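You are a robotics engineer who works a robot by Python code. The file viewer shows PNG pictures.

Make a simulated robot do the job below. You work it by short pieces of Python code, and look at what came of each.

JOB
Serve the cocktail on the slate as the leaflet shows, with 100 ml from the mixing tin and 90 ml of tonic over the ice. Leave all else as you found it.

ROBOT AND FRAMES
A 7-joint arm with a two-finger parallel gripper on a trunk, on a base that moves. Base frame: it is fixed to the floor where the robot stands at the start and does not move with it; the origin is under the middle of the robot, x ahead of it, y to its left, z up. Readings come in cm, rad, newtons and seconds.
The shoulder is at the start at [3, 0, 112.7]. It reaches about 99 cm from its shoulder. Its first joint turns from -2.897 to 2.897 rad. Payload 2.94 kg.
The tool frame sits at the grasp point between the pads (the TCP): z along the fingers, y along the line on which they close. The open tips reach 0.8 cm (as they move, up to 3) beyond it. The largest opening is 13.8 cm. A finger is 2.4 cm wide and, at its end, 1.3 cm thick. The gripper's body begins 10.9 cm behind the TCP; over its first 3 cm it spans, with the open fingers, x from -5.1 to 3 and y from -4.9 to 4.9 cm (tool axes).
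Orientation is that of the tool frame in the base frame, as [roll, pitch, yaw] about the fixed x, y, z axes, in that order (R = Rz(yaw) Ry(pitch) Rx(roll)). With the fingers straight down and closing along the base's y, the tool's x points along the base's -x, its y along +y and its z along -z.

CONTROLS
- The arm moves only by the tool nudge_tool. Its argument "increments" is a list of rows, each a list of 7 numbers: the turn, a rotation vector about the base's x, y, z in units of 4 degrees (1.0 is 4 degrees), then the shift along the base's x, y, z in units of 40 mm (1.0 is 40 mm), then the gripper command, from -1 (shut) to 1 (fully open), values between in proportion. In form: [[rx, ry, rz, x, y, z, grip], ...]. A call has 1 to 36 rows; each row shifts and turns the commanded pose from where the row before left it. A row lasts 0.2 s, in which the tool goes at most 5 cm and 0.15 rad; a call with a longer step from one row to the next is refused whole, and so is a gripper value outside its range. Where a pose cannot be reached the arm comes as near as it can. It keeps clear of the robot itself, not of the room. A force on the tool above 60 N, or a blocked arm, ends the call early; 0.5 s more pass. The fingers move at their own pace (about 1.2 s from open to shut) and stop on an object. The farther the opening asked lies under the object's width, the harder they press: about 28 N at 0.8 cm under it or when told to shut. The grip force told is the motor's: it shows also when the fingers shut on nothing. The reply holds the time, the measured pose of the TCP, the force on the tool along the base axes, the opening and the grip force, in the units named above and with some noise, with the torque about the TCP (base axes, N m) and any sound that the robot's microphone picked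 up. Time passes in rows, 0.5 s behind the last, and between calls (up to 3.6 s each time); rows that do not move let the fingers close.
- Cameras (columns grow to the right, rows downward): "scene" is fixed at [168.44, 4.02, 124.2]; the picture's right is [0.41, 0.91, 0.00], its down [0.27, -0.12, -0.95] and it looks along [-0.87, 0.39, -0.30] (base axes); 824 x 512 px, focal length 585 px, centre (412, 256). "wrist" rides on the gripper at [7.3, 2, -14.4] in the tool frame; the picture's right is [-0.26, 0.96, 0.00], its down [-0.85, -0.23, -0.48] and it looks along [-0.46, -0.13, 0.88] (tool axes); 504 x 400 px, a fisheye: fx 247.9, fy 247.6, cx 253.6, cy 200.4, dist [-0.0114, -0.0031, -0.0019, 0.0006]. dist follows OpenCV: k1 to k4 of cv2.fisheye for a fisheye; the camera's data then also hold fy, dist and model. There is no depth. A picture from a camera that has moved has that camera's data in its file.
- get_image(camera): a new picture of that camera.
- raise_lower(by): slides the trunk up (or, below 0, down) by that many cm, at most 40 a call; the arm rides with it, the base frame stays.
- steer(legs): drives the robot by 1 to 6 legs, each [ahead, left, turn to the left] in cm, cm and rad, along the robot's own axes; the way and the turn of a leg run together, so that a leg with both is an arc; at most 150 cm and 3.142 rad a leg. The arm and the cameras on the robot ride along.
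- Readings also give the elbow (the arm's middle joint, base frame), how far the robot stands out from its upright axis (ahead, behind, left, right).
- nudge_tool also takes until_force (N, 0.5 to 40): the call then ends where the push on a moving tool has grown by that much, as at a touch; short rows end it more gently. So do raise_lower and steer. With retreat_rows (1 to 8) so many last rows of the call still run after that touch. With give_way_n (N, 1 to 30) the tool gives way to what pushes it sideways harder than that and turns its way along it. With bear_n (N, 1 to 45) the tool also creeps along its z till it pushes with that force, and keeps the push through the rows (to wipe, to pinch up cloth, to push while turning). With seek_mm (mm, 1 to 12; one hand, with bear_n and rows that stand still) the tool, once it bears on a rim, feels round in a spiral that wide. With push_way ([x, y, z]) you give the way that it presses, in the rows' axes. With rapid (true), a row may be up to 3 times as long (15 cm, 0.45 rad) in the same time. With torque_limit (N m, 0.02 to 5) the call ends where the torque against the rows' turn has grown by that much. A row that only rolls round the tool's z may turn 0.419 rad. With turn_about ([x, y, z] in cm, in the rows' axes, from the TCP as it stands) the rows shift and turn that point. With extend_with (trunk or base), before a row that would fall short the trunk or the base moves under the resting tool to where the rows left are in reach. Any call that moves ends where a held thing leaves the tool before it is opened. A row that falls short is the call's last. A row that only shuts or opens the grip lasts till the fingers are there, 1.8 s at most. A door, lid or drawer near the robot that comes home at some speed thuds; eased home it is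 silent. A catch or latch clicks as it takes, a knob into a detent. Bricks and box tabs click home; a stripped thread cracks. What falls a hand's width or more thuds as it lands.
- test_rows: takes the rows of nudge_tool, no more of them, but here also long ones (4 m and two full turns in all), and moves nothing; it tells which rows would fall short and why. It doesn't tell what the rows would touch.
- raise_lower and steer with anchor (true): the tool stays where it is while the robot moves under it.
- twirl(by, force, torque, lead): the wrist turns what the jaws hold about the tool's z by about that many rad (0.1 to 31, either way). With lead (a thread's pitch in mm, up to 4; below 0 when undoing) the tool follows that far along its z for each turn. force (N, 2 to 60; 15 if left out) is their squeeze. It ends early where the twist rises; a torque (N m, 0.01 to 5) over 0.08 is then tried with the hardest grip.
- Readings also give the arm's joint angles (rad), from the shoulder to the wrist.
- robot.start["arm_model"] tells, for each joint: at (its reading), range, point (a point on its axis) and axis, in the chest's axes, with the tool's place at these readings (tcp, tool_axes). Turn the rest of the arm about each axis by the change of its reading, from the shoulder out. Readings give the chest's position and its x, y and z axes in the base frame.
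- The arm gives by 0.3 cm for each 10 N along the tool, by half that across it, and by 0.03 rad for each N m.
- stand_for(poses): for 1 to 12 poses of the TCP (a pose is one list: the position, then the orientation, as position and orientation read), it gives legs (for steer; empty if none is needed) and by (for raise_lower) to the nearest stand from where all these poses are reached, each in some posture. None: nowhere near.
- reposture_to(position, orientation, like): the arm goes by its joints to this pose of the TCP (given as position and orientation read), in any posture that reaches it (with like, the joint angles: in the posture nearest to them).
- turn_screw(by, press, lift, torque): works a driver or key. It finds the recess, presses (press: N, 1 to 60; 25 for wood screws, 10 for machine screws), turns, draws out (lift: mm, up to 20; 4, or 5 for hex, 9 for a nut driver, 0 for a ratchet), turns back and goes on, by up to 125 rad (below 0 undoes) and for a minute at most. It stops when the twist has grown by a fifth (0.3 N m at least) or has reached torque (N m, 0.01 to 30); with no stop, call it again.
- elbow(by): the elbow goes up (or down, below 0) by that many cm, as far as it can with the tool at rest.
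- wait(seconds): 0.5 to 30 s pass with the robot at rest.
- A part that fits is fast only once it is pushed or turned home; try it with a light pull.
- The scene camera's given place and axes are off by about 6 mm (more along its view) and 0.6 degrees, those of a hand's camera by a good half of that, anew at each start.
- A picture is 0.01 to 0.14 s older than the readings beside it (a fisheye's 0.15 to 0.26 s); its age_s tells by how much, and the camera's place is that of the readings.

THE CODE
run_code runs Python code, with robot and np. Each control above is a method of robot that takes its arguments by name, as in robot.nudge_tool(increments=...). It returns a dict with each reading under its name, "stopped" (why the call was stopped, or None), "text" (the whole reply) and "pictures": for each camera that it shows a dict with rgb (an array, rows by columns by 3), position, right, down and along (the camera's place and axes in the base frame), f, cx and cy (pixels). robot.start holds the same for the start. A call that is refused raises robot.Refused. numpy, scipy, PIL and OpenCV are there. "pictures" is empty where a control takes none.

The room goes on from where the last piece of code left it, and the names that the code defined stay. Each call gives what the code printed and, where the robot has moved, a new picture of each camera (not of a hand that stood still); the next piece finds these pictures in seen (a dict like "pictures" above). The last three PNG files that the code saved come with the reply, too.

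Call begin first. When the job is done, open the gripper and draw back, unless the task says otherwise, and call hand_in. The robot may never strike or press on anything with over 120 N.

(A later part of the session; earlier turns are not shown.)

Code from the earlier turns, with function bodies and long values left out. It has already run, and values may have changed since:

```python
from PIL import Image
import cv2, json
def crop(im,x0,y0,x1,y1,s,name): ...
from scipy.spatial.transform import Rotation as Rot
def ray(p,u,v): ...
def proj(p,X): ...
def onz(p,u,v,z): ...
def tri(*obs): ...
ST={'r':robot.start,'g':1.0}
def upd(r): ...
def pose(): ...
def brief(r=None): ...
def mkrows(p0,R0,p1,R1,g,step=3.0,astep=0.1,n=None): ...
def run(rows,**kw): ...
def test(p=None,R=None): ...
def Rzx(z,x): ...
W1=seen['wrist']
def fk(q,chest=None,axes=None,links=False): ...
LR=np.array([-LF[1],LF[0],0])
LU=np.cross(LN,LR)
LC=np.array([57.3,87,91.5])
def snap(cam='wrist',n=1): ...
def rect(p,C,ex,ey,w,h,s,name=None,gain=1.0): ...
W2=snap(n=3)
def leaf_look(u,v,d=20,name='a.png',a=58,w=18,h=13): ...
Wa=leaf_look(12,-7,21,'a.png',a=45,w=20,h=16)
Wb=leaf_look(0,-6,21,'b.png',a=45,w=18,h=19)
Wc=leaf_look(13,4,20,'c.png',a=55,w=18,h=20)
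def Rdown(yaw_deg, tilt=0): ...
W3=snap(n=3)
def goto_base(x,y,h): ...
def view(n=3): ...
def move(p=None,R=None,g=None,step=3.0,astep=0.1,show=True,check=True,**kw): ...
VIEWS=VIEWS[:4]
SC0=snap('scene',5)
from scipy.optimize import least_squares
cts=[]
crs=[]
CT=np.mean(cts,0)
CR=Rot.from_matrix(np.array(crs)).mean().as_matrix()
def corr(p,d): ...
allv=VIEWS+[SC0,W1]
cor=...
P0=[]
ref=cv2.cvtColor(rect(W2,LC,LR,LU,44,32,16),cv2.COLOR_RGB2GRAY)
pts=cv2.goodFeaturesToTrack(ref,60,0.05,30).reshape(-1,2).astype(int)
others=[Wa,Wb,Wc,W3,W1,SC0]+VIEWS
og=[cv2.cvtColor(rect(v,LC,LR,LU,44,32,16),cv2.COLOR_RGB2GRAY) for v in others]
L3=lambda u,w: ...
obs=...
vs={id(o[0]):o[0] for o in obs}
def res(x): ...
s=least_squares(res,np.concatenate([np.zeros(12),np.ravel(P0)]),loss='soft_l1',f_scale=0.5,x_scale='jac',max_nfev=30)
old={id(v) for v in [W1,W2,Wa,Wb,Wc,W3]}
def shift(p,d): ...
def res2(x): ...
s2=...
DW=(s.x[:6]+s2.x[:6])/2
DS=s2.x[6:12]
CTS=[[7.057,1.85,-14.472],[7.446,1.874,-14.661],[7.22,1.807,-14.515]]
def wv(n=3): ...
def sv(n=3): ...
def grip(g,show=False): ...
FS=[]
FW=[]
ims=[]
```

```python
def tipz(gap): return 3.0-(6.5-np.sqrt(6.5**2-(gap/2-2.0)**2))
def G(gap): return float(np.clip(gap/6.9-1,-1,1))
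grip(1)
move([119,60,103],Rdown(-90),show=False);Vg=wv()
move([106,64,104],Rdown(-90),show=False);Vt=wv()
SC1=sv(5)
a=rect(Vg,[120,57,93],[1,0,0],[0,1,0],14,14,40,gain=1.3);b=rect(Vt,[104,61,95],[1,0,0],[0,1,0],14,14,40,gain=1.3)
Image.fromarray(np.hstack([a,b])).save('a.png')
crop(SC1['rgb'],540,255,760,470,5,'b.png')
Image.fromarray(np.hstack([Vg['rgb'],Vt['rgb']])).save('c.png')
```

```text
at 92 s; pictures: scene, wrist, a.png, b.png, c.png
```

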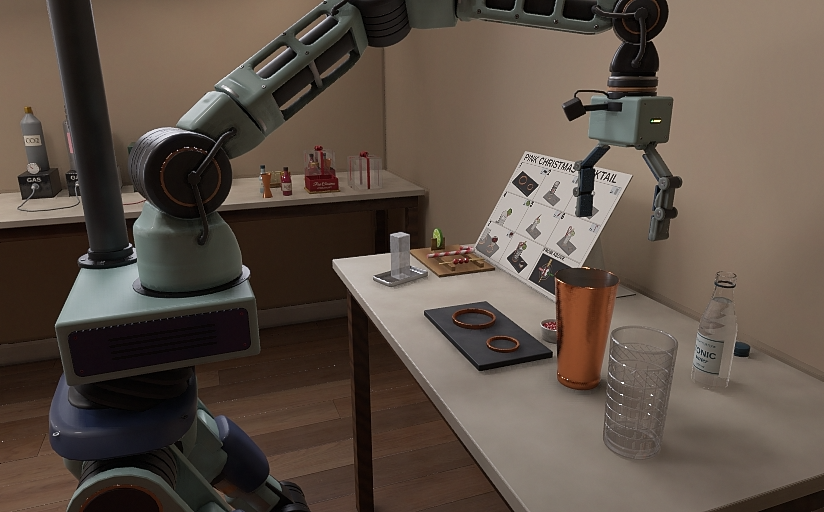

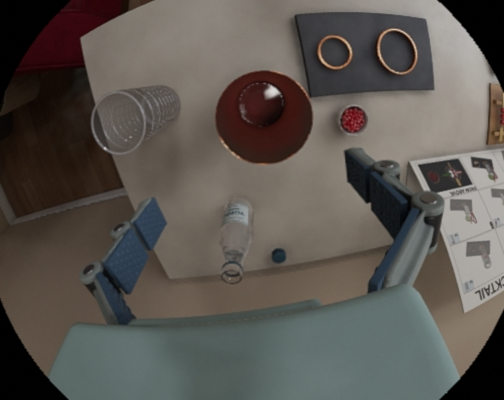

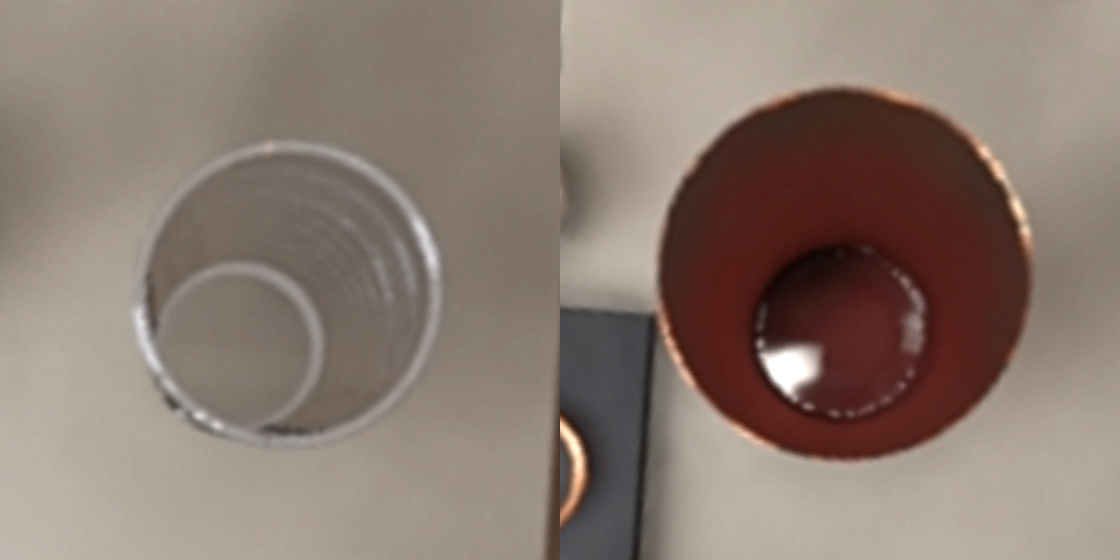

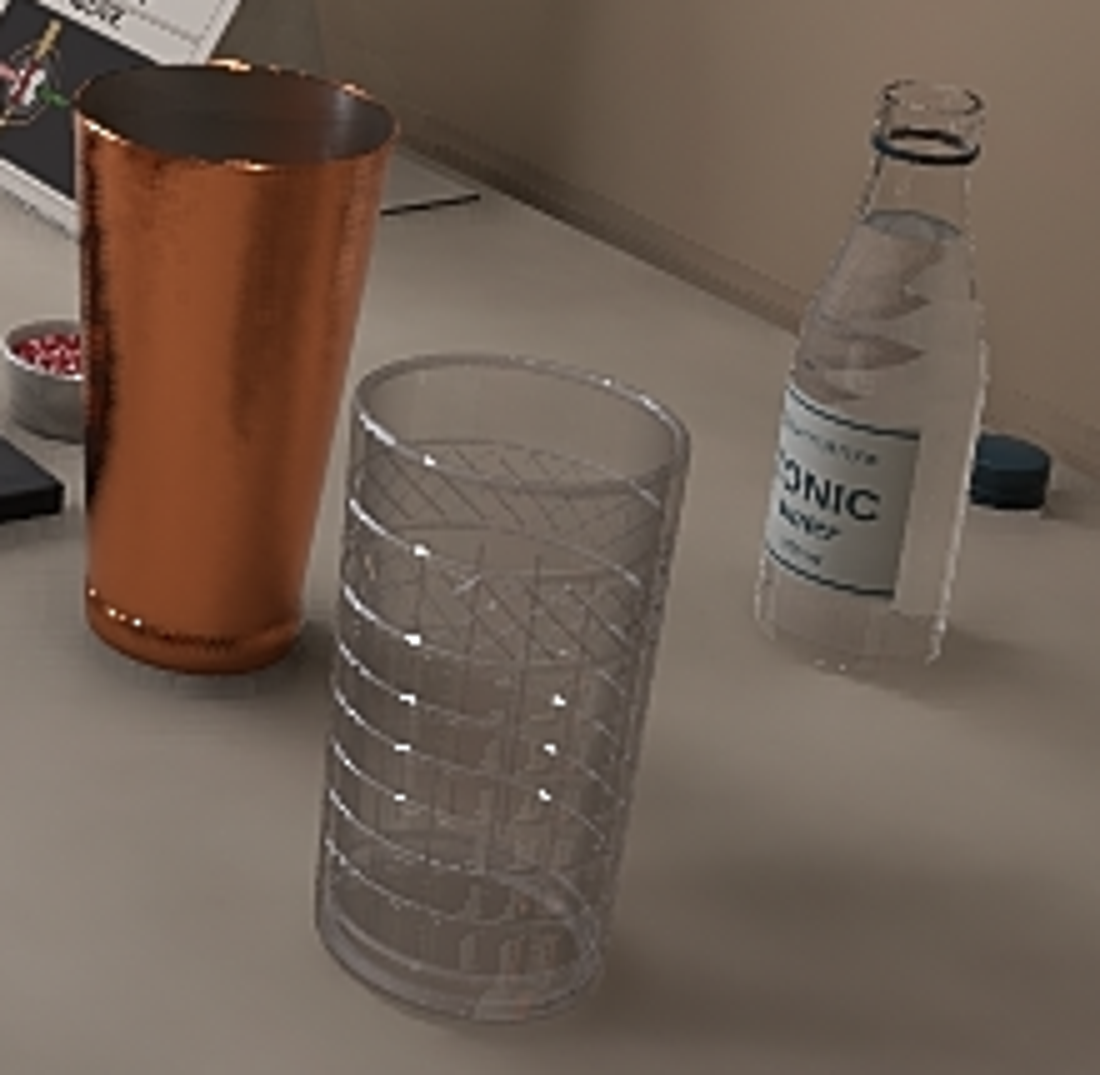

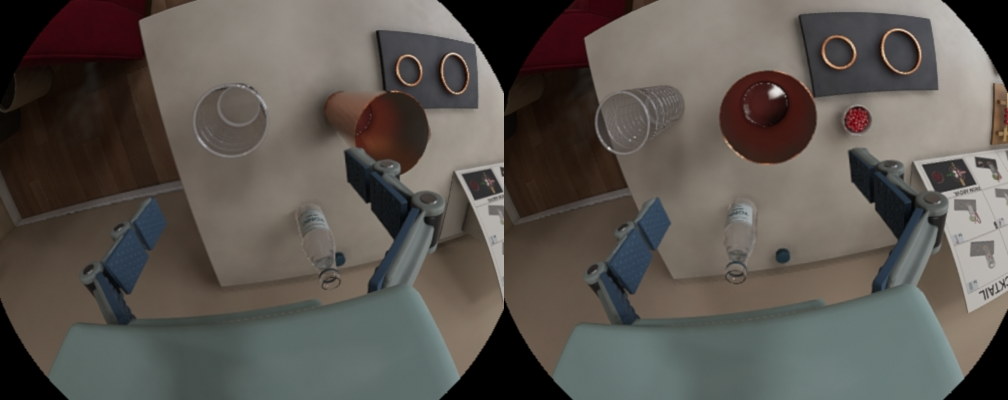

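```python
def circ(c,r,n=90):
    t=np.linspace(0,2*np.pi,n);return np.stack([c[0]+r*np.cos(t),c[1]+r*np.sin(t),np.full(n,c[2])],1)
def zoom(p,box,s,curves=(),gain=1.3,pts=()):
    x0,y0,x1,y1=[int(v) for v in box]
    M=np.array([[s,0,-x0*s],[0,s,-y0*s]],float)
    o=cv2.warpAffine(p['rgb'],M,(int((x1-x0)*s),int((y1-y0)*s)),flags=cv2.INTER_CUBIC);o=np.clip(o*gain,0,255).astype(np.uint8)
    for c in curves:
        uv=(proj(p,c)-[x0,y0])*s
        for u,v in uv: cv2.circle(o,(int(round(u)),int(round(v))),1,(0,255,0),-1)
    for c in pts:
        u,v=((proj(p,c)-[x0,y0])*s)[0];cv2.drawMarker(o,(int(round(u)),int(round(v))),(0,255,255),cv2.MARKER_CROSS,12,1)
    return o
def zat(p,X,half,size=600,**kw):
    u,v=proj(p,X)[0];return zoom(p,(int(u)-half,int(v)-half,int(u)+half,int(v)+half),size/(2*half),**kw)
def save(ims,name,cols=None):
    cols=cols or len(ims);h=max(i.shape[0] for i in ims);w=max(i.shape[1] for i in ims)
    ims=[np.pad(i,((0,h-i.shape[0]),(0,w-i.shape[1]),(0,0))) for i in ims]
    while len(ims)%cols: ims.append(np.zeros((h,w,3),np.uint8))
    Image.fromarray(np.vstack([np.hstack(ims[i:i+cols]) for i in range(0,len(ims),cols)])).save(name)
def fitcirc(ob,x0,fixz=None):
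    def f(x):
        z=x[2] if fixz is None else fixz;c=circ([x[0],x[1],z],x[3],1500);r=[]
        for p,pts in ob:
            uv=proj(p,c)
            for q in pts:
                d=np.linalg.norm(uv-q,axis=1);i=min(d.argmin(),len(d)-2);t=uv[i+1]-uv[i];t/=np.linalg.norm(t);e=np.array(q)-uv[i];r.append(e[0]*t[1]-e[1]*t[0])
        return np.array(r+[(x[2]-x0[2])*1e-3])
    s=least_squares(f,x0,diff_step=1e-4);print(s.x,'rms',np.std(s.fun));return s.x
def r2px(p,C,s,w,h,pts): return [proj(p,[C[0]-w/2+u/s,C[1]+h/2-v/s,C[2]])[0] for u,v in pts]
sc=lambda pts:[(540+(u+.5)/5-.5,255+(v+.5)/5-.5) for u,v in pts]
GL=fitcirc([(Vg,r2px(Vg,[120,57,93],40,14,14,[(285,140),(442,293),(287,449),(133,293),(396,185),(178,185),(396,402)])),(SC1,sc([(353,402),(691,445),(480,353),(600,372)])),(Vt,[(91.5,118),(118,154.5)])],[120,57,93,3.8])
TN=fitcirc([(Vt,r2px(Vt,[104,61,95],40,14,14,[(285,85),(473,273),(285,462),(97,273),(418,141),(152,405)])),(SC1,sc([(76,103),(400,127),(220,62),(250,170)]))],[104,61,95,4.6])
GB=fitcirc([(SC1,sc([(316,925),(606,960),(470,1022),(380,998)]))],[120,57,78.4,3.5],78.4)
TB=fitcirc([(SC1,sc([(86,622),(302,635),(200,673)]))],[104,61,78.4,3.0],78.4)
BT=tri((SC1,*sc([(932,98)])[0]),(Vt,231.5,274),(Vg,330.5,283));print(BT)
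cs=[circ(GL[:3],GL[3]),circ(TN[:3],TN[3]),circ([*GL[:2],78.4],3.5),circ([*TN[:2],78.4],3.0),circ(BT[0],1.3,40),circ([*BT[0][:2],78.4],2.6)]
save([zoom(SC1,(540,255,760,470),5,cs)],'a.png')
save([zoom(Vt,(80,55,330,295),3,cs),zoom(Vg,(180,55,430,295),3,cs)],'b.png')
```

```text
[120.095  56.584  93.311   3.816] rms 0.45866974165448177
[104.116  61.081  95.415   4.619] rms 0.2960814787091773
[120.161  56.587  78.4     3.585] rms 0.34783116182751206
[103.819  61.266  78.4     3.349] rms 9.448392299948414e-09
(array([113.097,  78.921,  96.017]), [0.12, 0.25, 0.13])
at 92 s; pictures: a.png, b.png
```

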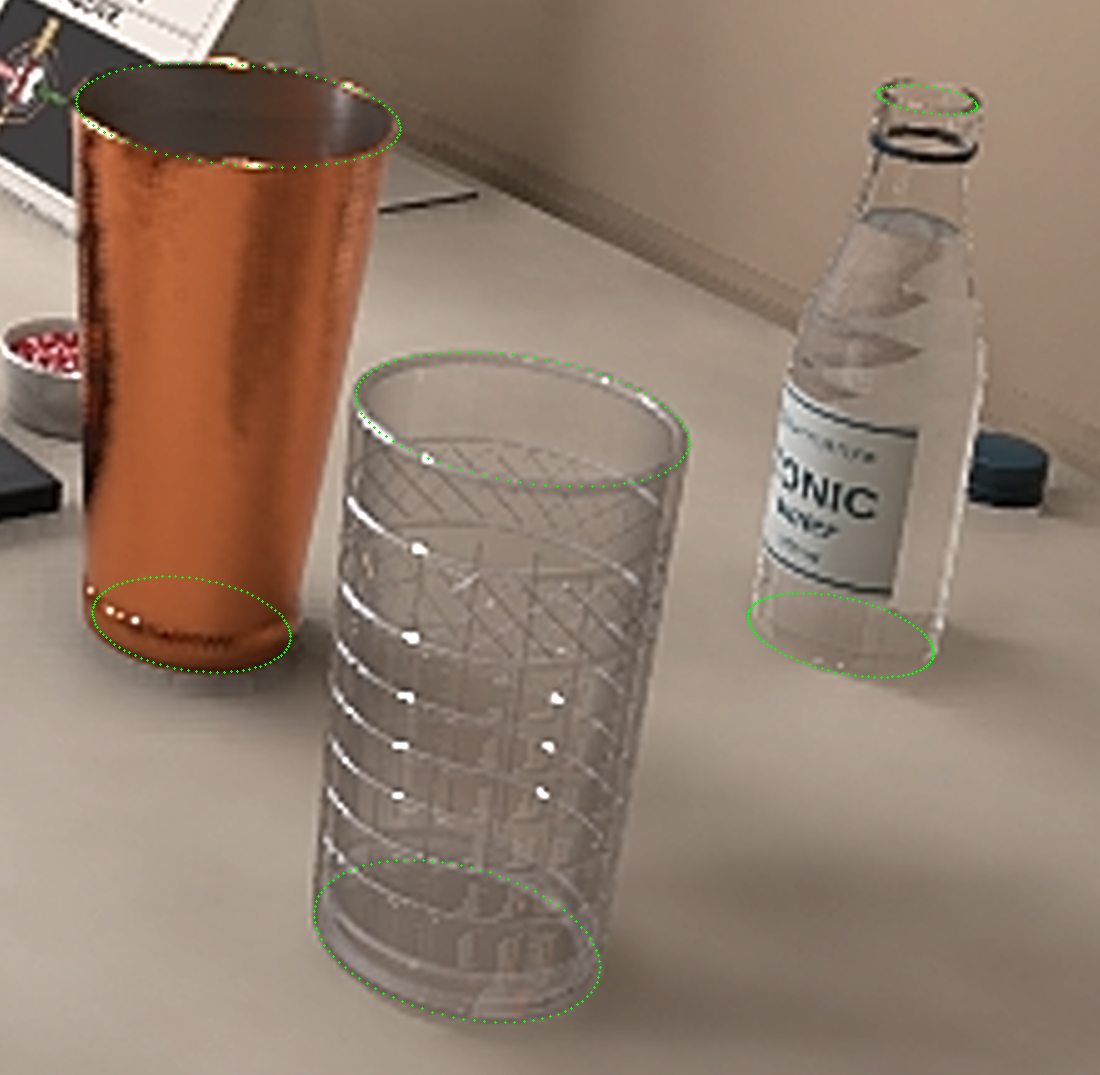

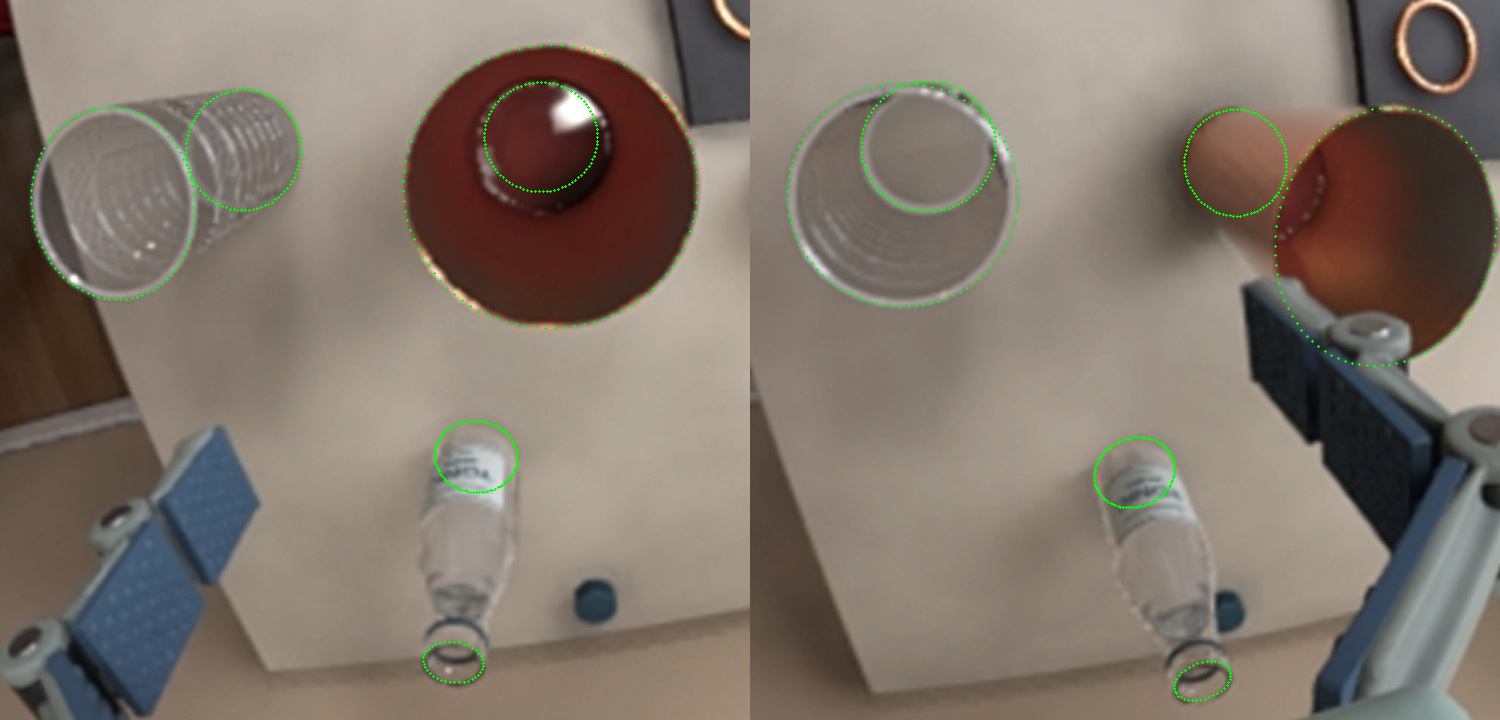

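```python
def ringfit(v,c,r,z):
    s=30;o=rect(v,[c[0],c[1],z],[1,0,0],[0,1,0],12,12,s).astype(float)
    m=np.clip(o[...,0]-o[...,2]-12,0,None);Y,X=np.mgrid[:m.shape[0],:m.shape[1]];X=c[0]-6+X/s;Y=c[1]+6-Y/s
    c=np.array(c[:2],float)
    for it in range(6):
        d=np.hypot(X-c[0],Y-c[1]);k=(abs(d-r)<0.7)&(m>8)
        A=np.stack([2*X[k],2*Y[k],np.ones(k.sum())],1);sol=np.linalg.lstsq(A,X[k]**2+Y[k]**2,rcond=None)[0]
        c=sol[:2];r=np.sqrt(sol[2]+c@c)
    return np.array([*c,r])
CV=[corr(v,DW) for v in VIEWS]+[Vt,Vg]
for z in (79.7,):
  for v in CV: print(z,ringfit(v,[79.3,56.4],4.05,z),ringfit(v,[90.9,55.5],2.7,z))
move([120.1,56.6,103],Rdown(-90),g=G(10),show=False)
for t in (2,2,2,5,5,10,10):
    r=upd(robot.wait(seconds=t));print(t,r.get('mean force'))
move([120.1,56.6,91.0],Rdown(-90),step=1.5)
Va=wv();save([zat(Va,GL[:3],130,800,curves=[circ(GL[:3],GL[3])])],'a.png')
```

```text
79.7 [79.267 56.364  3.941] [90.73  55.493  2.627]
79.7 [79.408 56.462  3.95 ] [90.843 55.627  2.636]
79.7 [79.365 56.202  3.952] [90.804 55.402  2.635]
79.7 [79.228 56.308  3.938] [90.723 55.517  2.622]
79.7 [79.233 56.457  3.959] [90.764 55.587  2.634]
79.7 [79.327 56.553  3.97 ] [90.853 55.619  2.636]
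79.7 [79.222 56.568  3.929] [90.804 55.701  2.624]
79.7 [79.038 56.557  3.916] [90.737 55.689  2.625]
2 [-0.05, 0.16, 0.17]
2 [-0.13, -0.01, -0.03]
2 [0.21, 0.04, 0.07]
5 [-0.1, 0.02, 0.04]
5 [0.05, 0.05, 0.1]
10 [-0.01, -0.1, 0.05]
10 [-0.05, 0.1, -0.04]
t 131.6 pos [120.13, 56.67, 90.9] ori [3.137, -0.001, -1.569] F [-0.9, -0.3, -0.5] T [0.0, 0.01, 0.0] gap 10.04 gf 0.0 stopped None
   q [0.016, 1.018, -0.918, 1.363, 0.829, 1.164, -1.07] elbow [92.71, 38.61, 129.94] base [88.1, 3.66, 1.533] chest [87.88, 4.07, 112.82]
   >> joints allow a turn about the tool's z of: [4.189, -2.967]
at 132 s; pictures: scene, wrist, a.png
```

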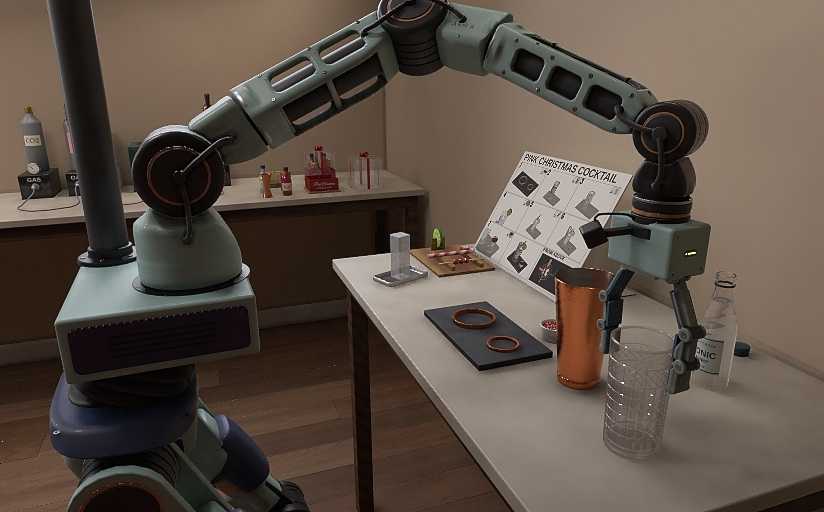

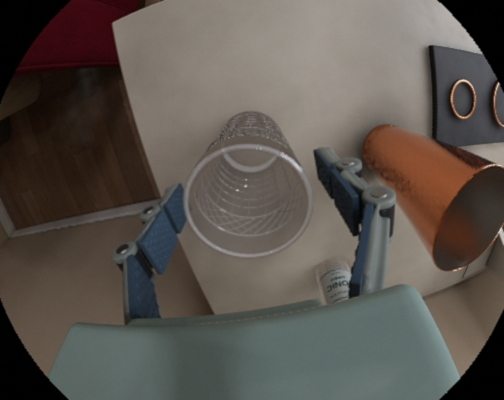

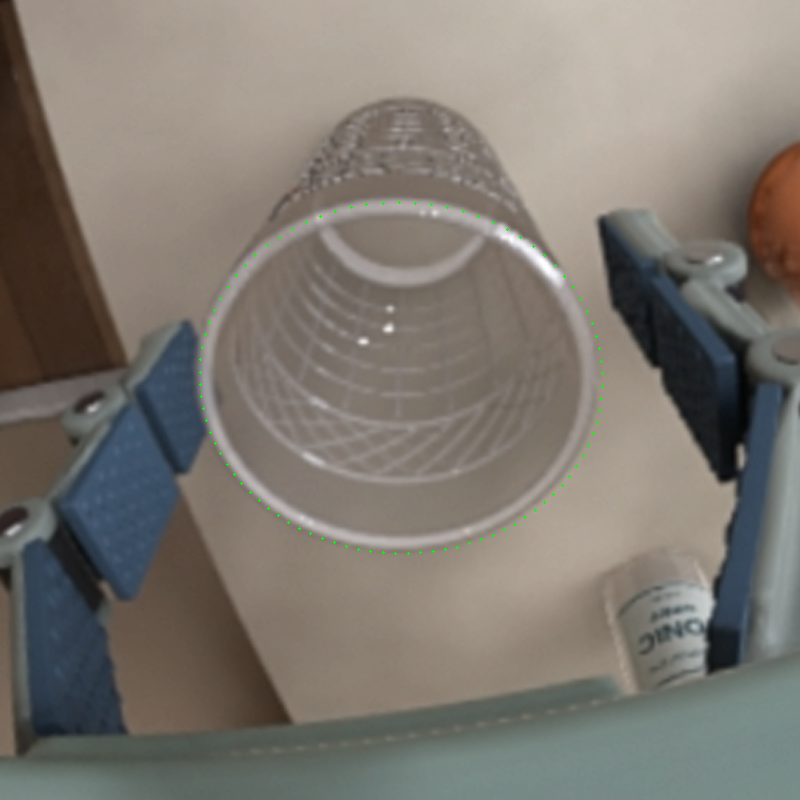

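```python
grip(G(8.2));r=grip(G(6.9));r=upd(robot.wait(seconds=1));brief()
Vb=wv();PG0=pose()[0]
move(PG0+[0,0,3],step=1,show=False);r=upd(robot.wait(seconds=4));brief()
Vc=wv();SC2=sv()
dp=Vc['position']-Vb['position'];print(dp)
save([zat(Vb,GL[:3],100,600,curves=[circ(GL[:3],3.78)]),zat(Vc,GL[:3]+dp,100,600,curves=[circ(GL[:3]+dp,3.78)]),zat(SC2,GL[:3]+dp-[0,0,7],100,600,curves=[circ(GL[:3]+dp,3.78),circ(GL[:3]+dp-[0,0,14.95],3.5)])],'a.png')
```

```text
t 134.4 pos [120.11, 56.59, 91.06] ori [3.141, 0.0, -1.569] F [-1.5, 0.5, 0.3] T [0.02, 0.04, -0.04] gap 7.53 gf 20.0 stopped None
   q [0.014, 1.016, -0.918, 1.367, 0.829, 1.162, -1.07] elbow [92.55, 38.41, 129.92] base [88.1, 3.66, 1.533] chest [87.88, 4.04, 112.81]
   >> mean force: [-1.26, 0.39, 0.2]
t 140.3 pos [120.08, 56.69, 94.09] ori [-3.141, -0.001, -1.569] F [1.4, 0.0, 0.1] T [-0.01, -0.08, 0.0] gap 7.63 gf 27.8 stopped None
   q [0.007, 0.972, -0.937, 1.349, 0.791, 1.208, -1.047] elbow [92.33, 37.73, 131.47] base [88.1, 3.66, 1.533] chest [87.89, 4.03, 112.81]
   >> mean force: [1.29, -0.43, 0.31]
[-0.05   0.071  3.169]
at 141 s; pictures: scene, wrist, a.png
```

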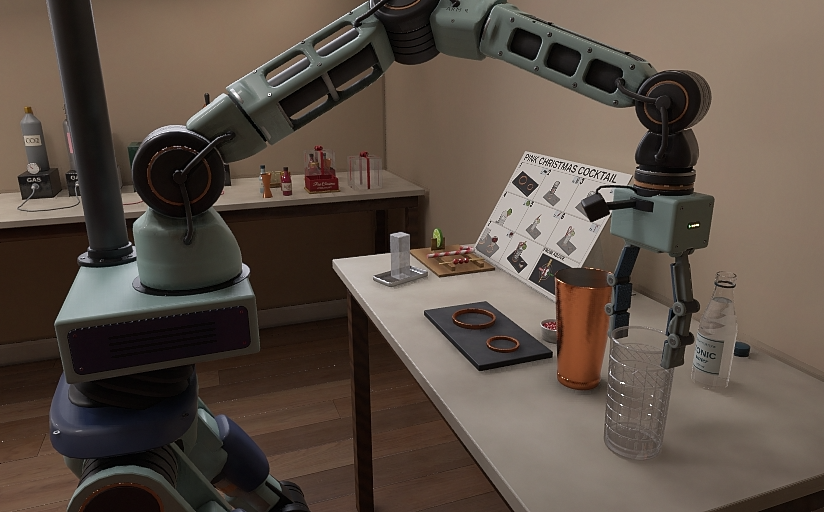

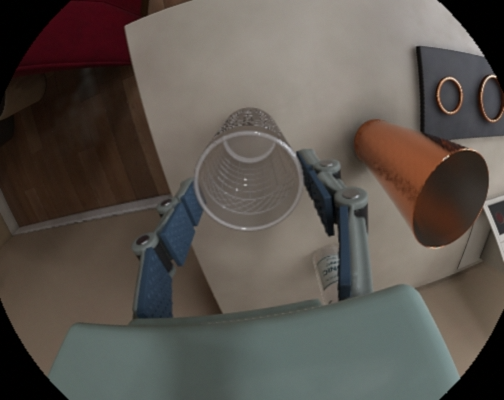

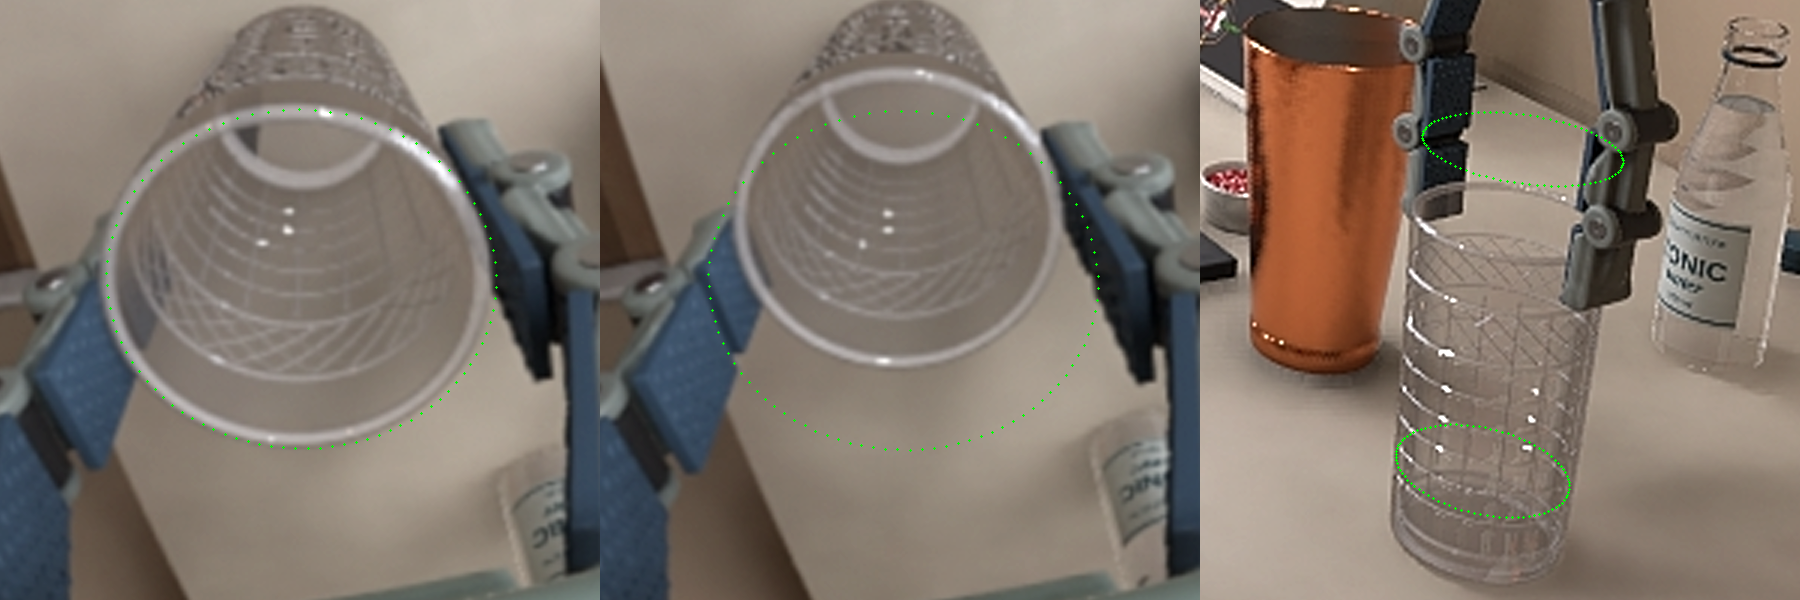

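```python
print(ST['g'],ST['r']['text'])
s0=sv(2)
r=run([[0,0,0,0,0,0.05,ST['g']]]*3);brief()
s1=sv(1)
r=run([[0,0,0,0,0,0,ST['g']]]*5);brief()
s2_=sv(2)
save([zat(v,GL[:3]-[0,0,7],90,600) for v in (s0,s1,s2_)],'a.png')
```

```text
0.0 time: 140.8
position: [120.08, 56.69, 94.09]
orientation: [3.14, -0.001, -1.569]
ft_force: [1.4, 1.1, 1.0]
mean force: [0.94, -0.14, 0.57]
torque: [-0.04, -0.08, 0.03]
finger_gap: 7.63
gripper_force: 27.5
joint angles: [0.007, 0.972, -0.935, 1.349, 0.791, 1.208, -1.047]
elbow: [92.33, 37.73, 131.47]
trunk travel left (down, up): [-34.7, 10.7]
robot x, y, heading: [88.1, 3.66, 1.533]
stands out: [59.1, 28.3, 29.1, 36.2]
chest position: [87.89, 4.03, 112.81]
chest axes: [[0.0411, 0.9992, 0.0001], [-0.9992, 0.0411, 0.0001], [0.0001, -0.0001, 1.0]]
t 141.7 pos [120.08, 56.54, 94.48] ori [-3.142, -0.001, -1.57] F [0.5, 0.4, -3.3] T [0.04, 0.01, 0.0] gap 7.63 gf 27.4 stopped None
   q [0.009, 0.963, -0.937, 1.349, 0.785, 1.216, -1.045] elbow [91.99, 37.48, 131.66] base [88.1, 3.66, 1.533] chest [87.9, 4.07, 112.81]
   >> joints allow a turn about the tool's z of: [4.189, -2.967]
t 142.8 pos [120.09, 56.53, 94.47] ori [-3.142, -0.001, -1.57] F [0.4, 0.0, -3.7] T [0.01, 0.03, 0.01] gap 7.63 gf 27.2 stopped None
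   q [0.009, 0.963, -0.937, 1.349, 0.785, 1.216, -1.047] elbow [92.25, 37.41, 131.66] base [88.1, 3.66, 1.533] chest [87.9, 4.07, 112.81]
   >> mean force: [-0.04, -0.1, -3.78]
   >> joints allow a turn about the tool's z of: [4.189, -2.967]
at 143 s; pictures: scene, wrist, a.png
```

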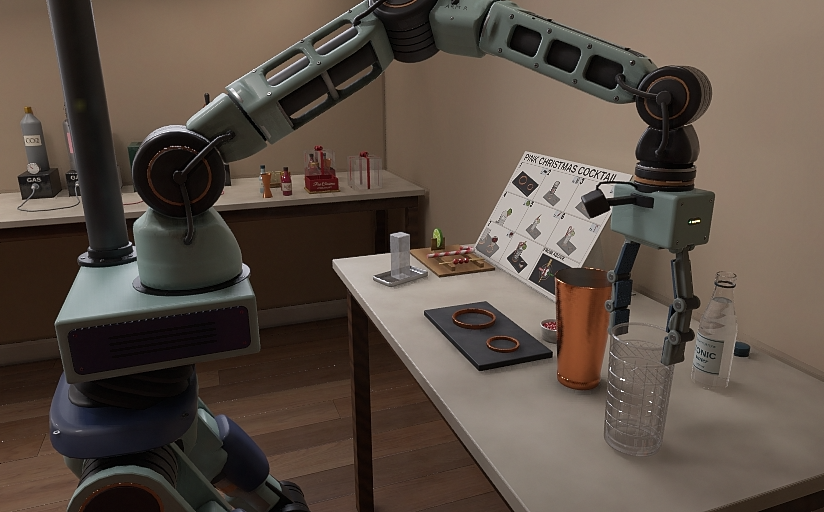

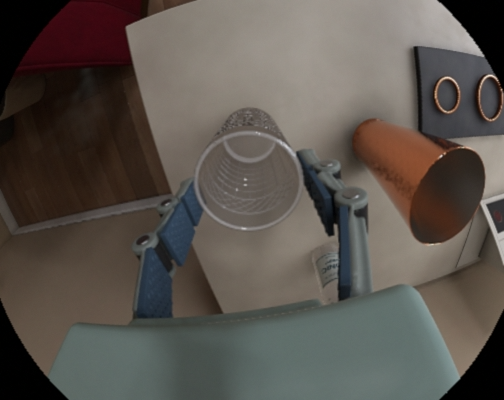

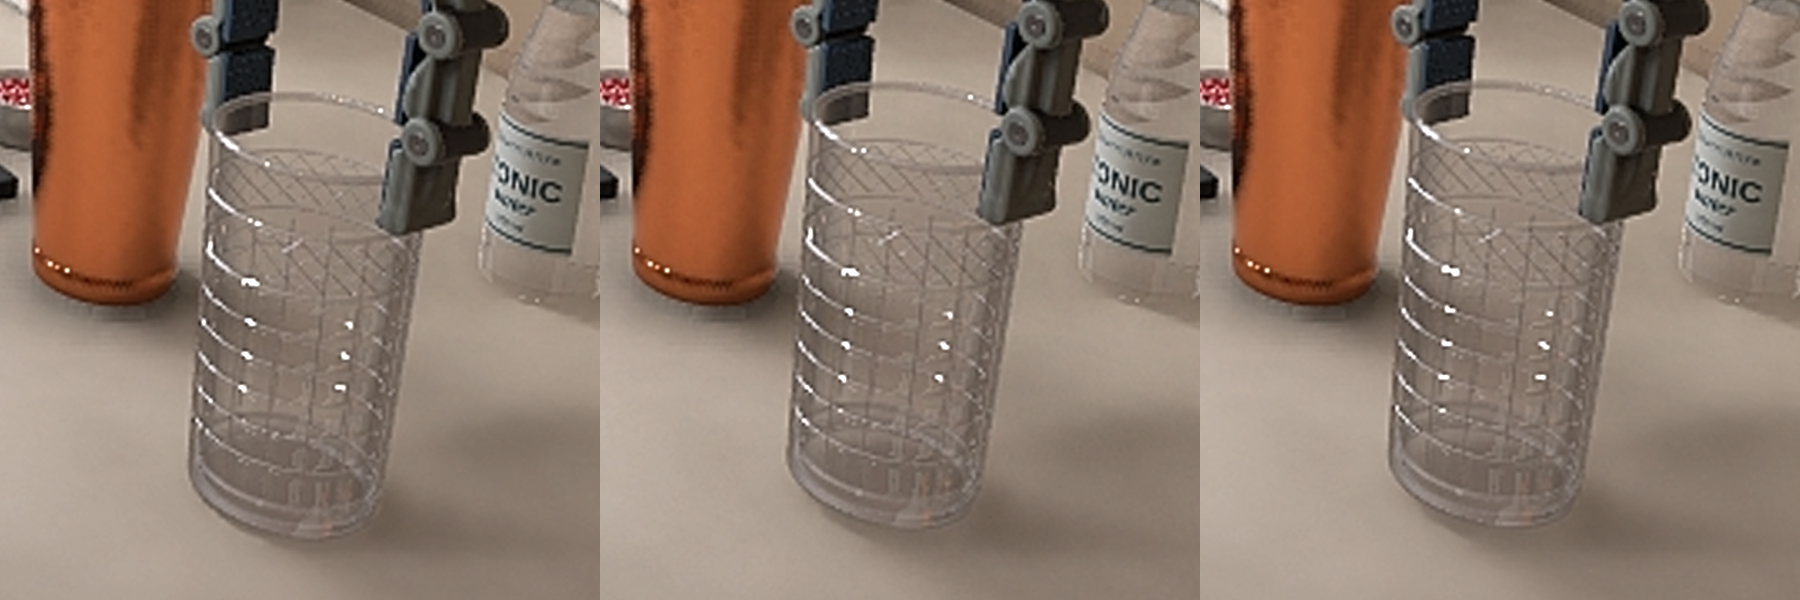

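```python
r=upd(robot.wait(seconds=2));print(r['mean force'],r['finger_gap'],r['gripper_force'])
V1=wv()
p,R=pose();move(p+[0,-0.5,0],step=0.5);r=upd(robot.wait(seconds=2));print(r['mean force'],r['finger_gap'],r['gripper_force'])
p,R=pose();move(p+[0,0.5,0.5],step=0.25);r=upd(robot.wait(seconds=5));print(r['mean force'],r['finger_gap'],r['gripper_force'])
V2=wv()
save([zoom(v,(180,90,320,240),4) for v in (Vc,V1,V2)],'a.png')
```

```text
[0.0, -0.05, -3.67] 7.63 27.8
t 145.8 pos [120.02, 56.08, 94.61] ori [-3.142, 0.001, -1.57] F [-0.5, 0.2, -3.4] T [0.05, -0.01, -0.01] gap 7.63 gf 27.6 stopped None
   q [0.002, 0.953, -0.939, 1.375, 0.784, 1.203, -1.056] elbow [92.22, 37.5, 131.85] base [88.1, 3.66, 1.533] chest [87.89, 4.04, 112.81]
   >> joints allow a turn about the tool's z of: [4.189, -2.967]
[-0.03, -0.09, -3.73] 7.63 27.3
t 148.7 pos [120.1, 56.65, 95.02] ori [-3.142, -0.001, -1.57] F [0.4, 0.1, -4.5] T [0.02, 0.02, -0.02] gap 7.63 gf 27.6 stopped None
   q [0.005, 0.955, -0.939, 1.346, 0.778, 1.223, -1.04] elbow [92.39, 37.19, 131.85] base [88.1, 3.66, 1.533] chest [87.9, 4.06, 112.81]
   >> joints allow a turn about the tool's z of: [4.189, -2.967]
[0.14, -0.04, -3.76] 7.63 27.2
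at 154 s; pictures: scene, wrist, a.png
```

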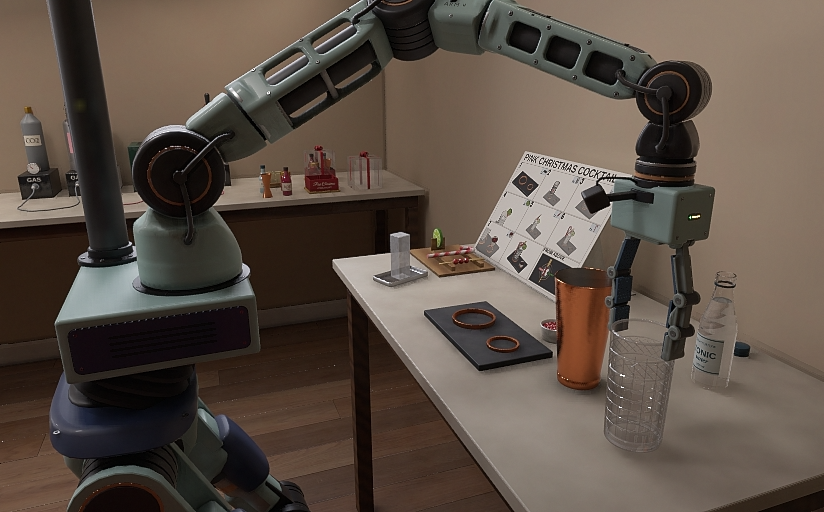

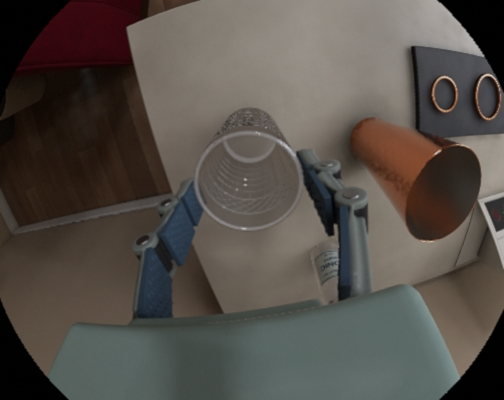

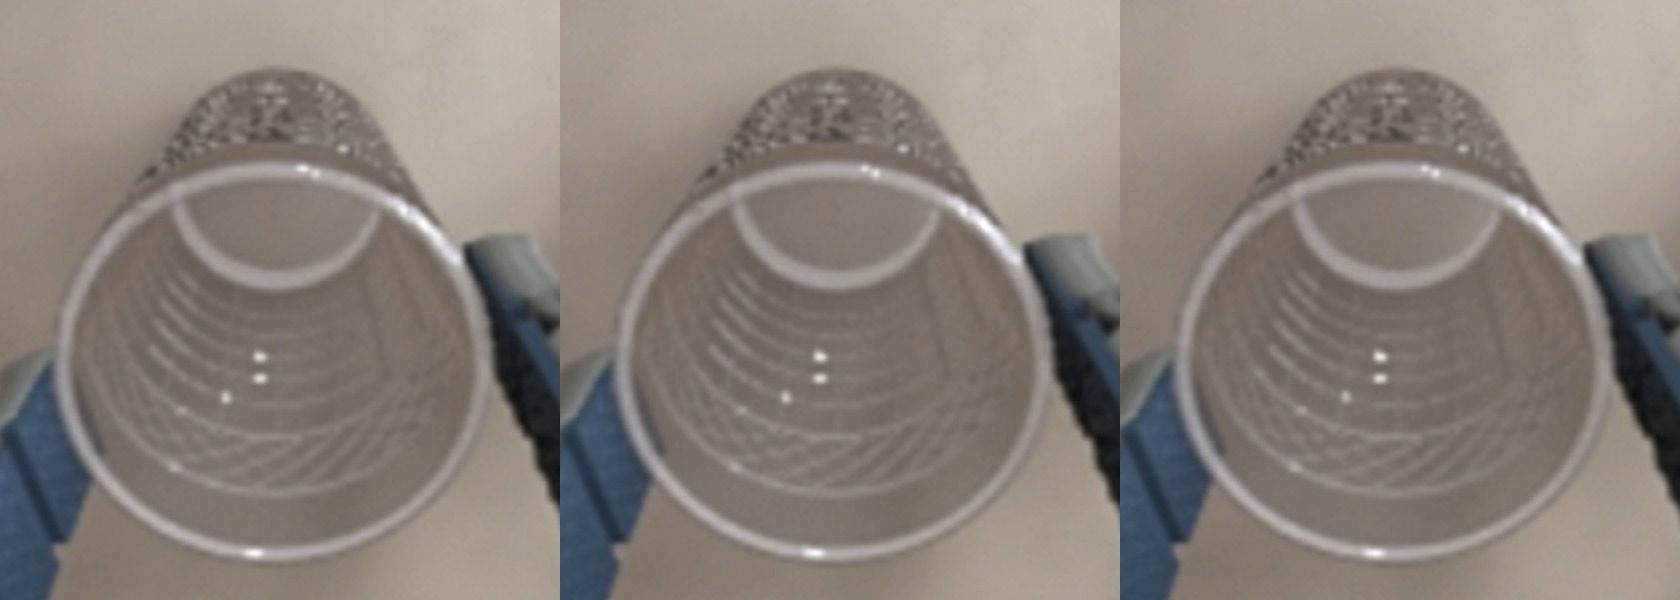

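```python
RB=np.array([79.29,56.42]);RS=np.array([90.8,55.55]);ZT=78.35;ZS=79.35
R0=Rdown(-90)
move([120.1,56.6,96.5],R0,step=0.5,show=False)
move([119,47.5,98],R0,step=1.2,show=False)
r=upd(robot.wait(seconds=1));print(r['mean force'],r['finger_gap'],r['gripper_force'])
assert r['mean force'][2]<-3
move([90,47.5,98],R0,step=1.5,show=False)
move([*RB,97.2],R0,step=1.2)
Vd=wv();SC3=sv(4);p,R=pose()
cs=[circ([*RB,79.9],3.97),circ(p+[0,0,-15.74],3.5),circ(p+[0,0,-0.79],3.8)]
save([zat(Vd,[*RB,90],80,800,curves=cs),zat(SC3,[*RB,86],60,800,curves=cs)],'a.png')
```

```text
[0.14, -0.09, -3.61] 7.63 28.0
t 165.1 pos [79.02, 56.48, 97.01] ori [-3.141, 0.0, -1.568] F [0.7, -0.2, -4.2] T [-0.03, 0.05, 0.0] gap 7.63 gf 27.4 stopped None
   q [-0.958, 0.777, -1.073, 1.714, 0.752, 1.124, -0.391] elbow [68.88, 25.49, 137.25] base [88.1, 3.66, 1.533] chest [87.86, 4.04, 112.63]
   >> joints allow a turn about the tool's z of: [3.665, -4.014]
at 166 s; pictures: scene, wrist, a.png
```

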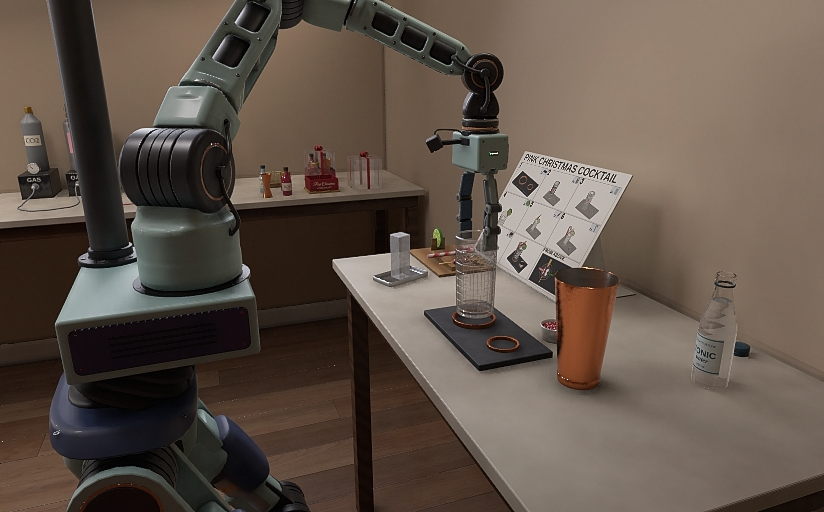

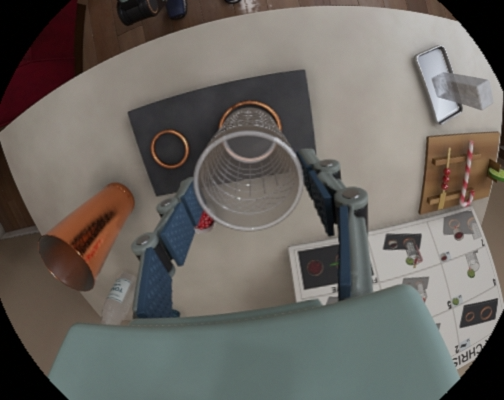

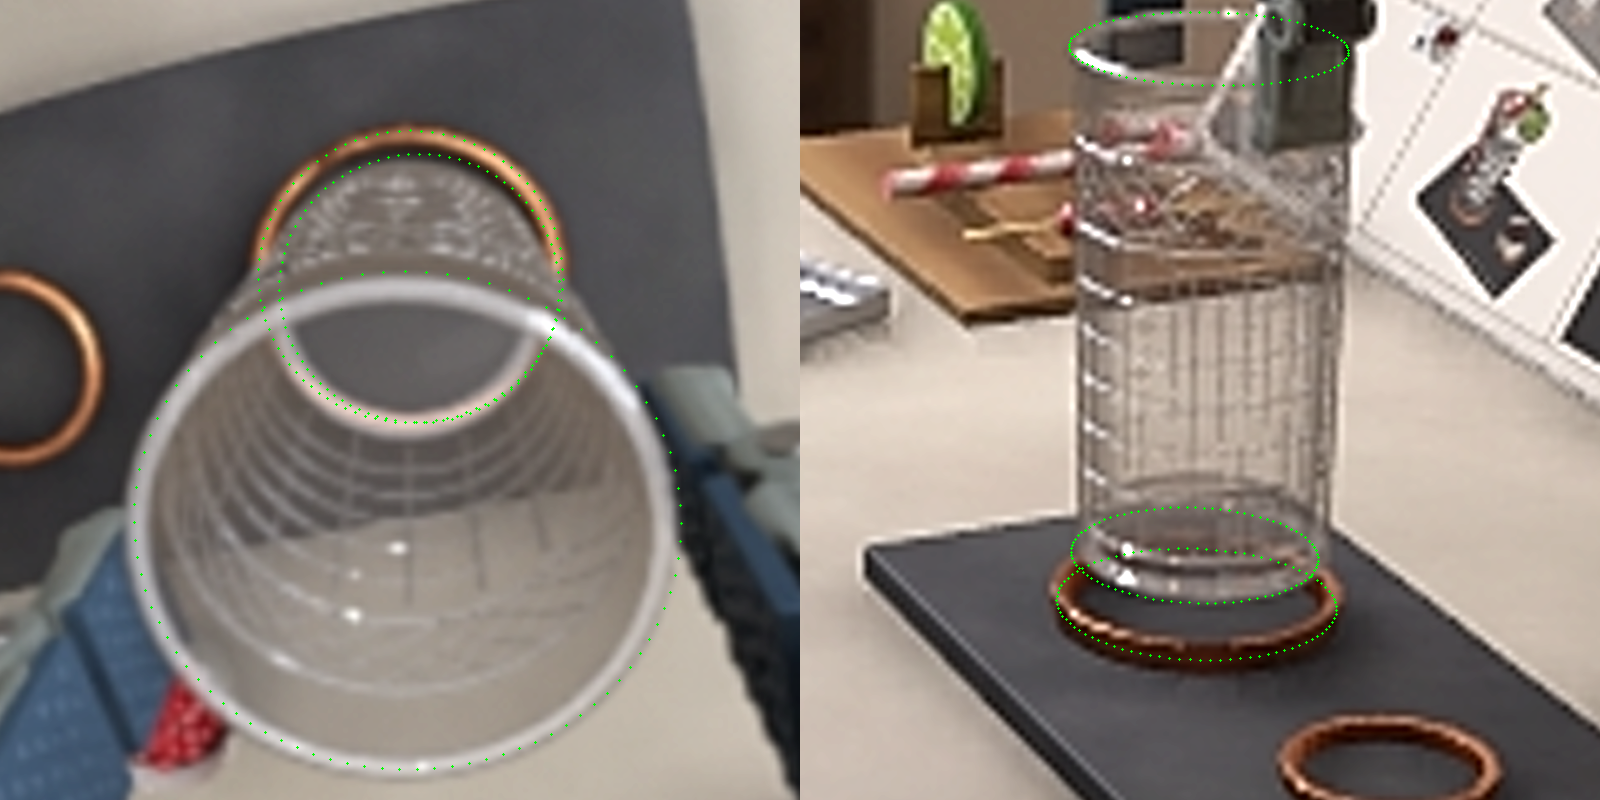

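```python
def rel(d,n=1,rv=(0,0,0),show=True,**kw):
    r=run([[*(np.array(rv,float)/n/np.radians(4)),*(np.array(d,float)/n/4),ST['g']]]*n,**kw)
    if show or r['stopped']: brief(r)
    return r
rel([0,-0.2,-0.7],3)
SC3=sv(4)
rel([0,0,-2.0],14,until_force=3.0)
r=upd(robot.wait(seconds=1));brief()
Vd=wv();SC4=sv(4);p,R=pose()
save([zat(SC3,[*RB,82],35,600),zat(SC4,[*RB,82],35,600),zat(Vd,[*RB,84],55,600)],'a.png')
```

```text
t 166.5 pos [79.26, 56.36, 96.45] ori [3.141, -0.001, -1.578] F [0.9, -0.1, -4.1] T [0.01, 0.01, 0.01] gap 7.63 gf 27.2 stopped None
   q [-0.962, 0.792, -1.084, 1.73, 0.777, 1.117, -0.405] elbow [68.35, 25.8, 136.77] base [88.1, 3.66, 1.533] chest [87.88, 4.04, 112.57]
   >> joints allow a turn about the tool's z of: [3.665, -4.014]
t 169.2 pos [79.27, 56.13, 95.26] ori [3.139, -0.001, -1.578] F [0.1, 0.4, -2.0] T [0.03, 0.06, 0.06] gap 7.63 gf 27.8 stopped stopped in row 11: the force on the tool changed by as much as was asked; the commanded pose now lies on the row's line, as far along as the tool got
   q [-0.955, 0.799, -1.065, 1.744, 0.791, 1.091, -0.415] elbow [68.24, 25.96, 136.54] base [88.1, 3.66, 1.533] chest [87.87, 4.03, 112.57]
   >> joints allow a turn about the tool's z of: [3.665, -4.014]
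   >> stopped in row 11: the force on the tool changed by as much as was asked; the commanded pose now lies on the row's line, as far along as the tool got
t 170.2 pos [79.26, 56.13, 95.26] ori [3.139, -0.001, -1.578] F [-0.1, 0.2, -2.5] T [0.04, 0.08, 0.01] gap 7.63 gf 27.1 stopped None
   q [-0.955, 0.799, -1.065, 1.744, 0.791, 1.091, -0.414] elbow [68.24, 25.96, 136.54] base [88.1, 3.66, 1.533] chest [87.87, 4.03, 112.57]
   >> mean force: [-0.44, 0.04, -2.91]
at 171 s; pictures: scene, wrist, a.png
```

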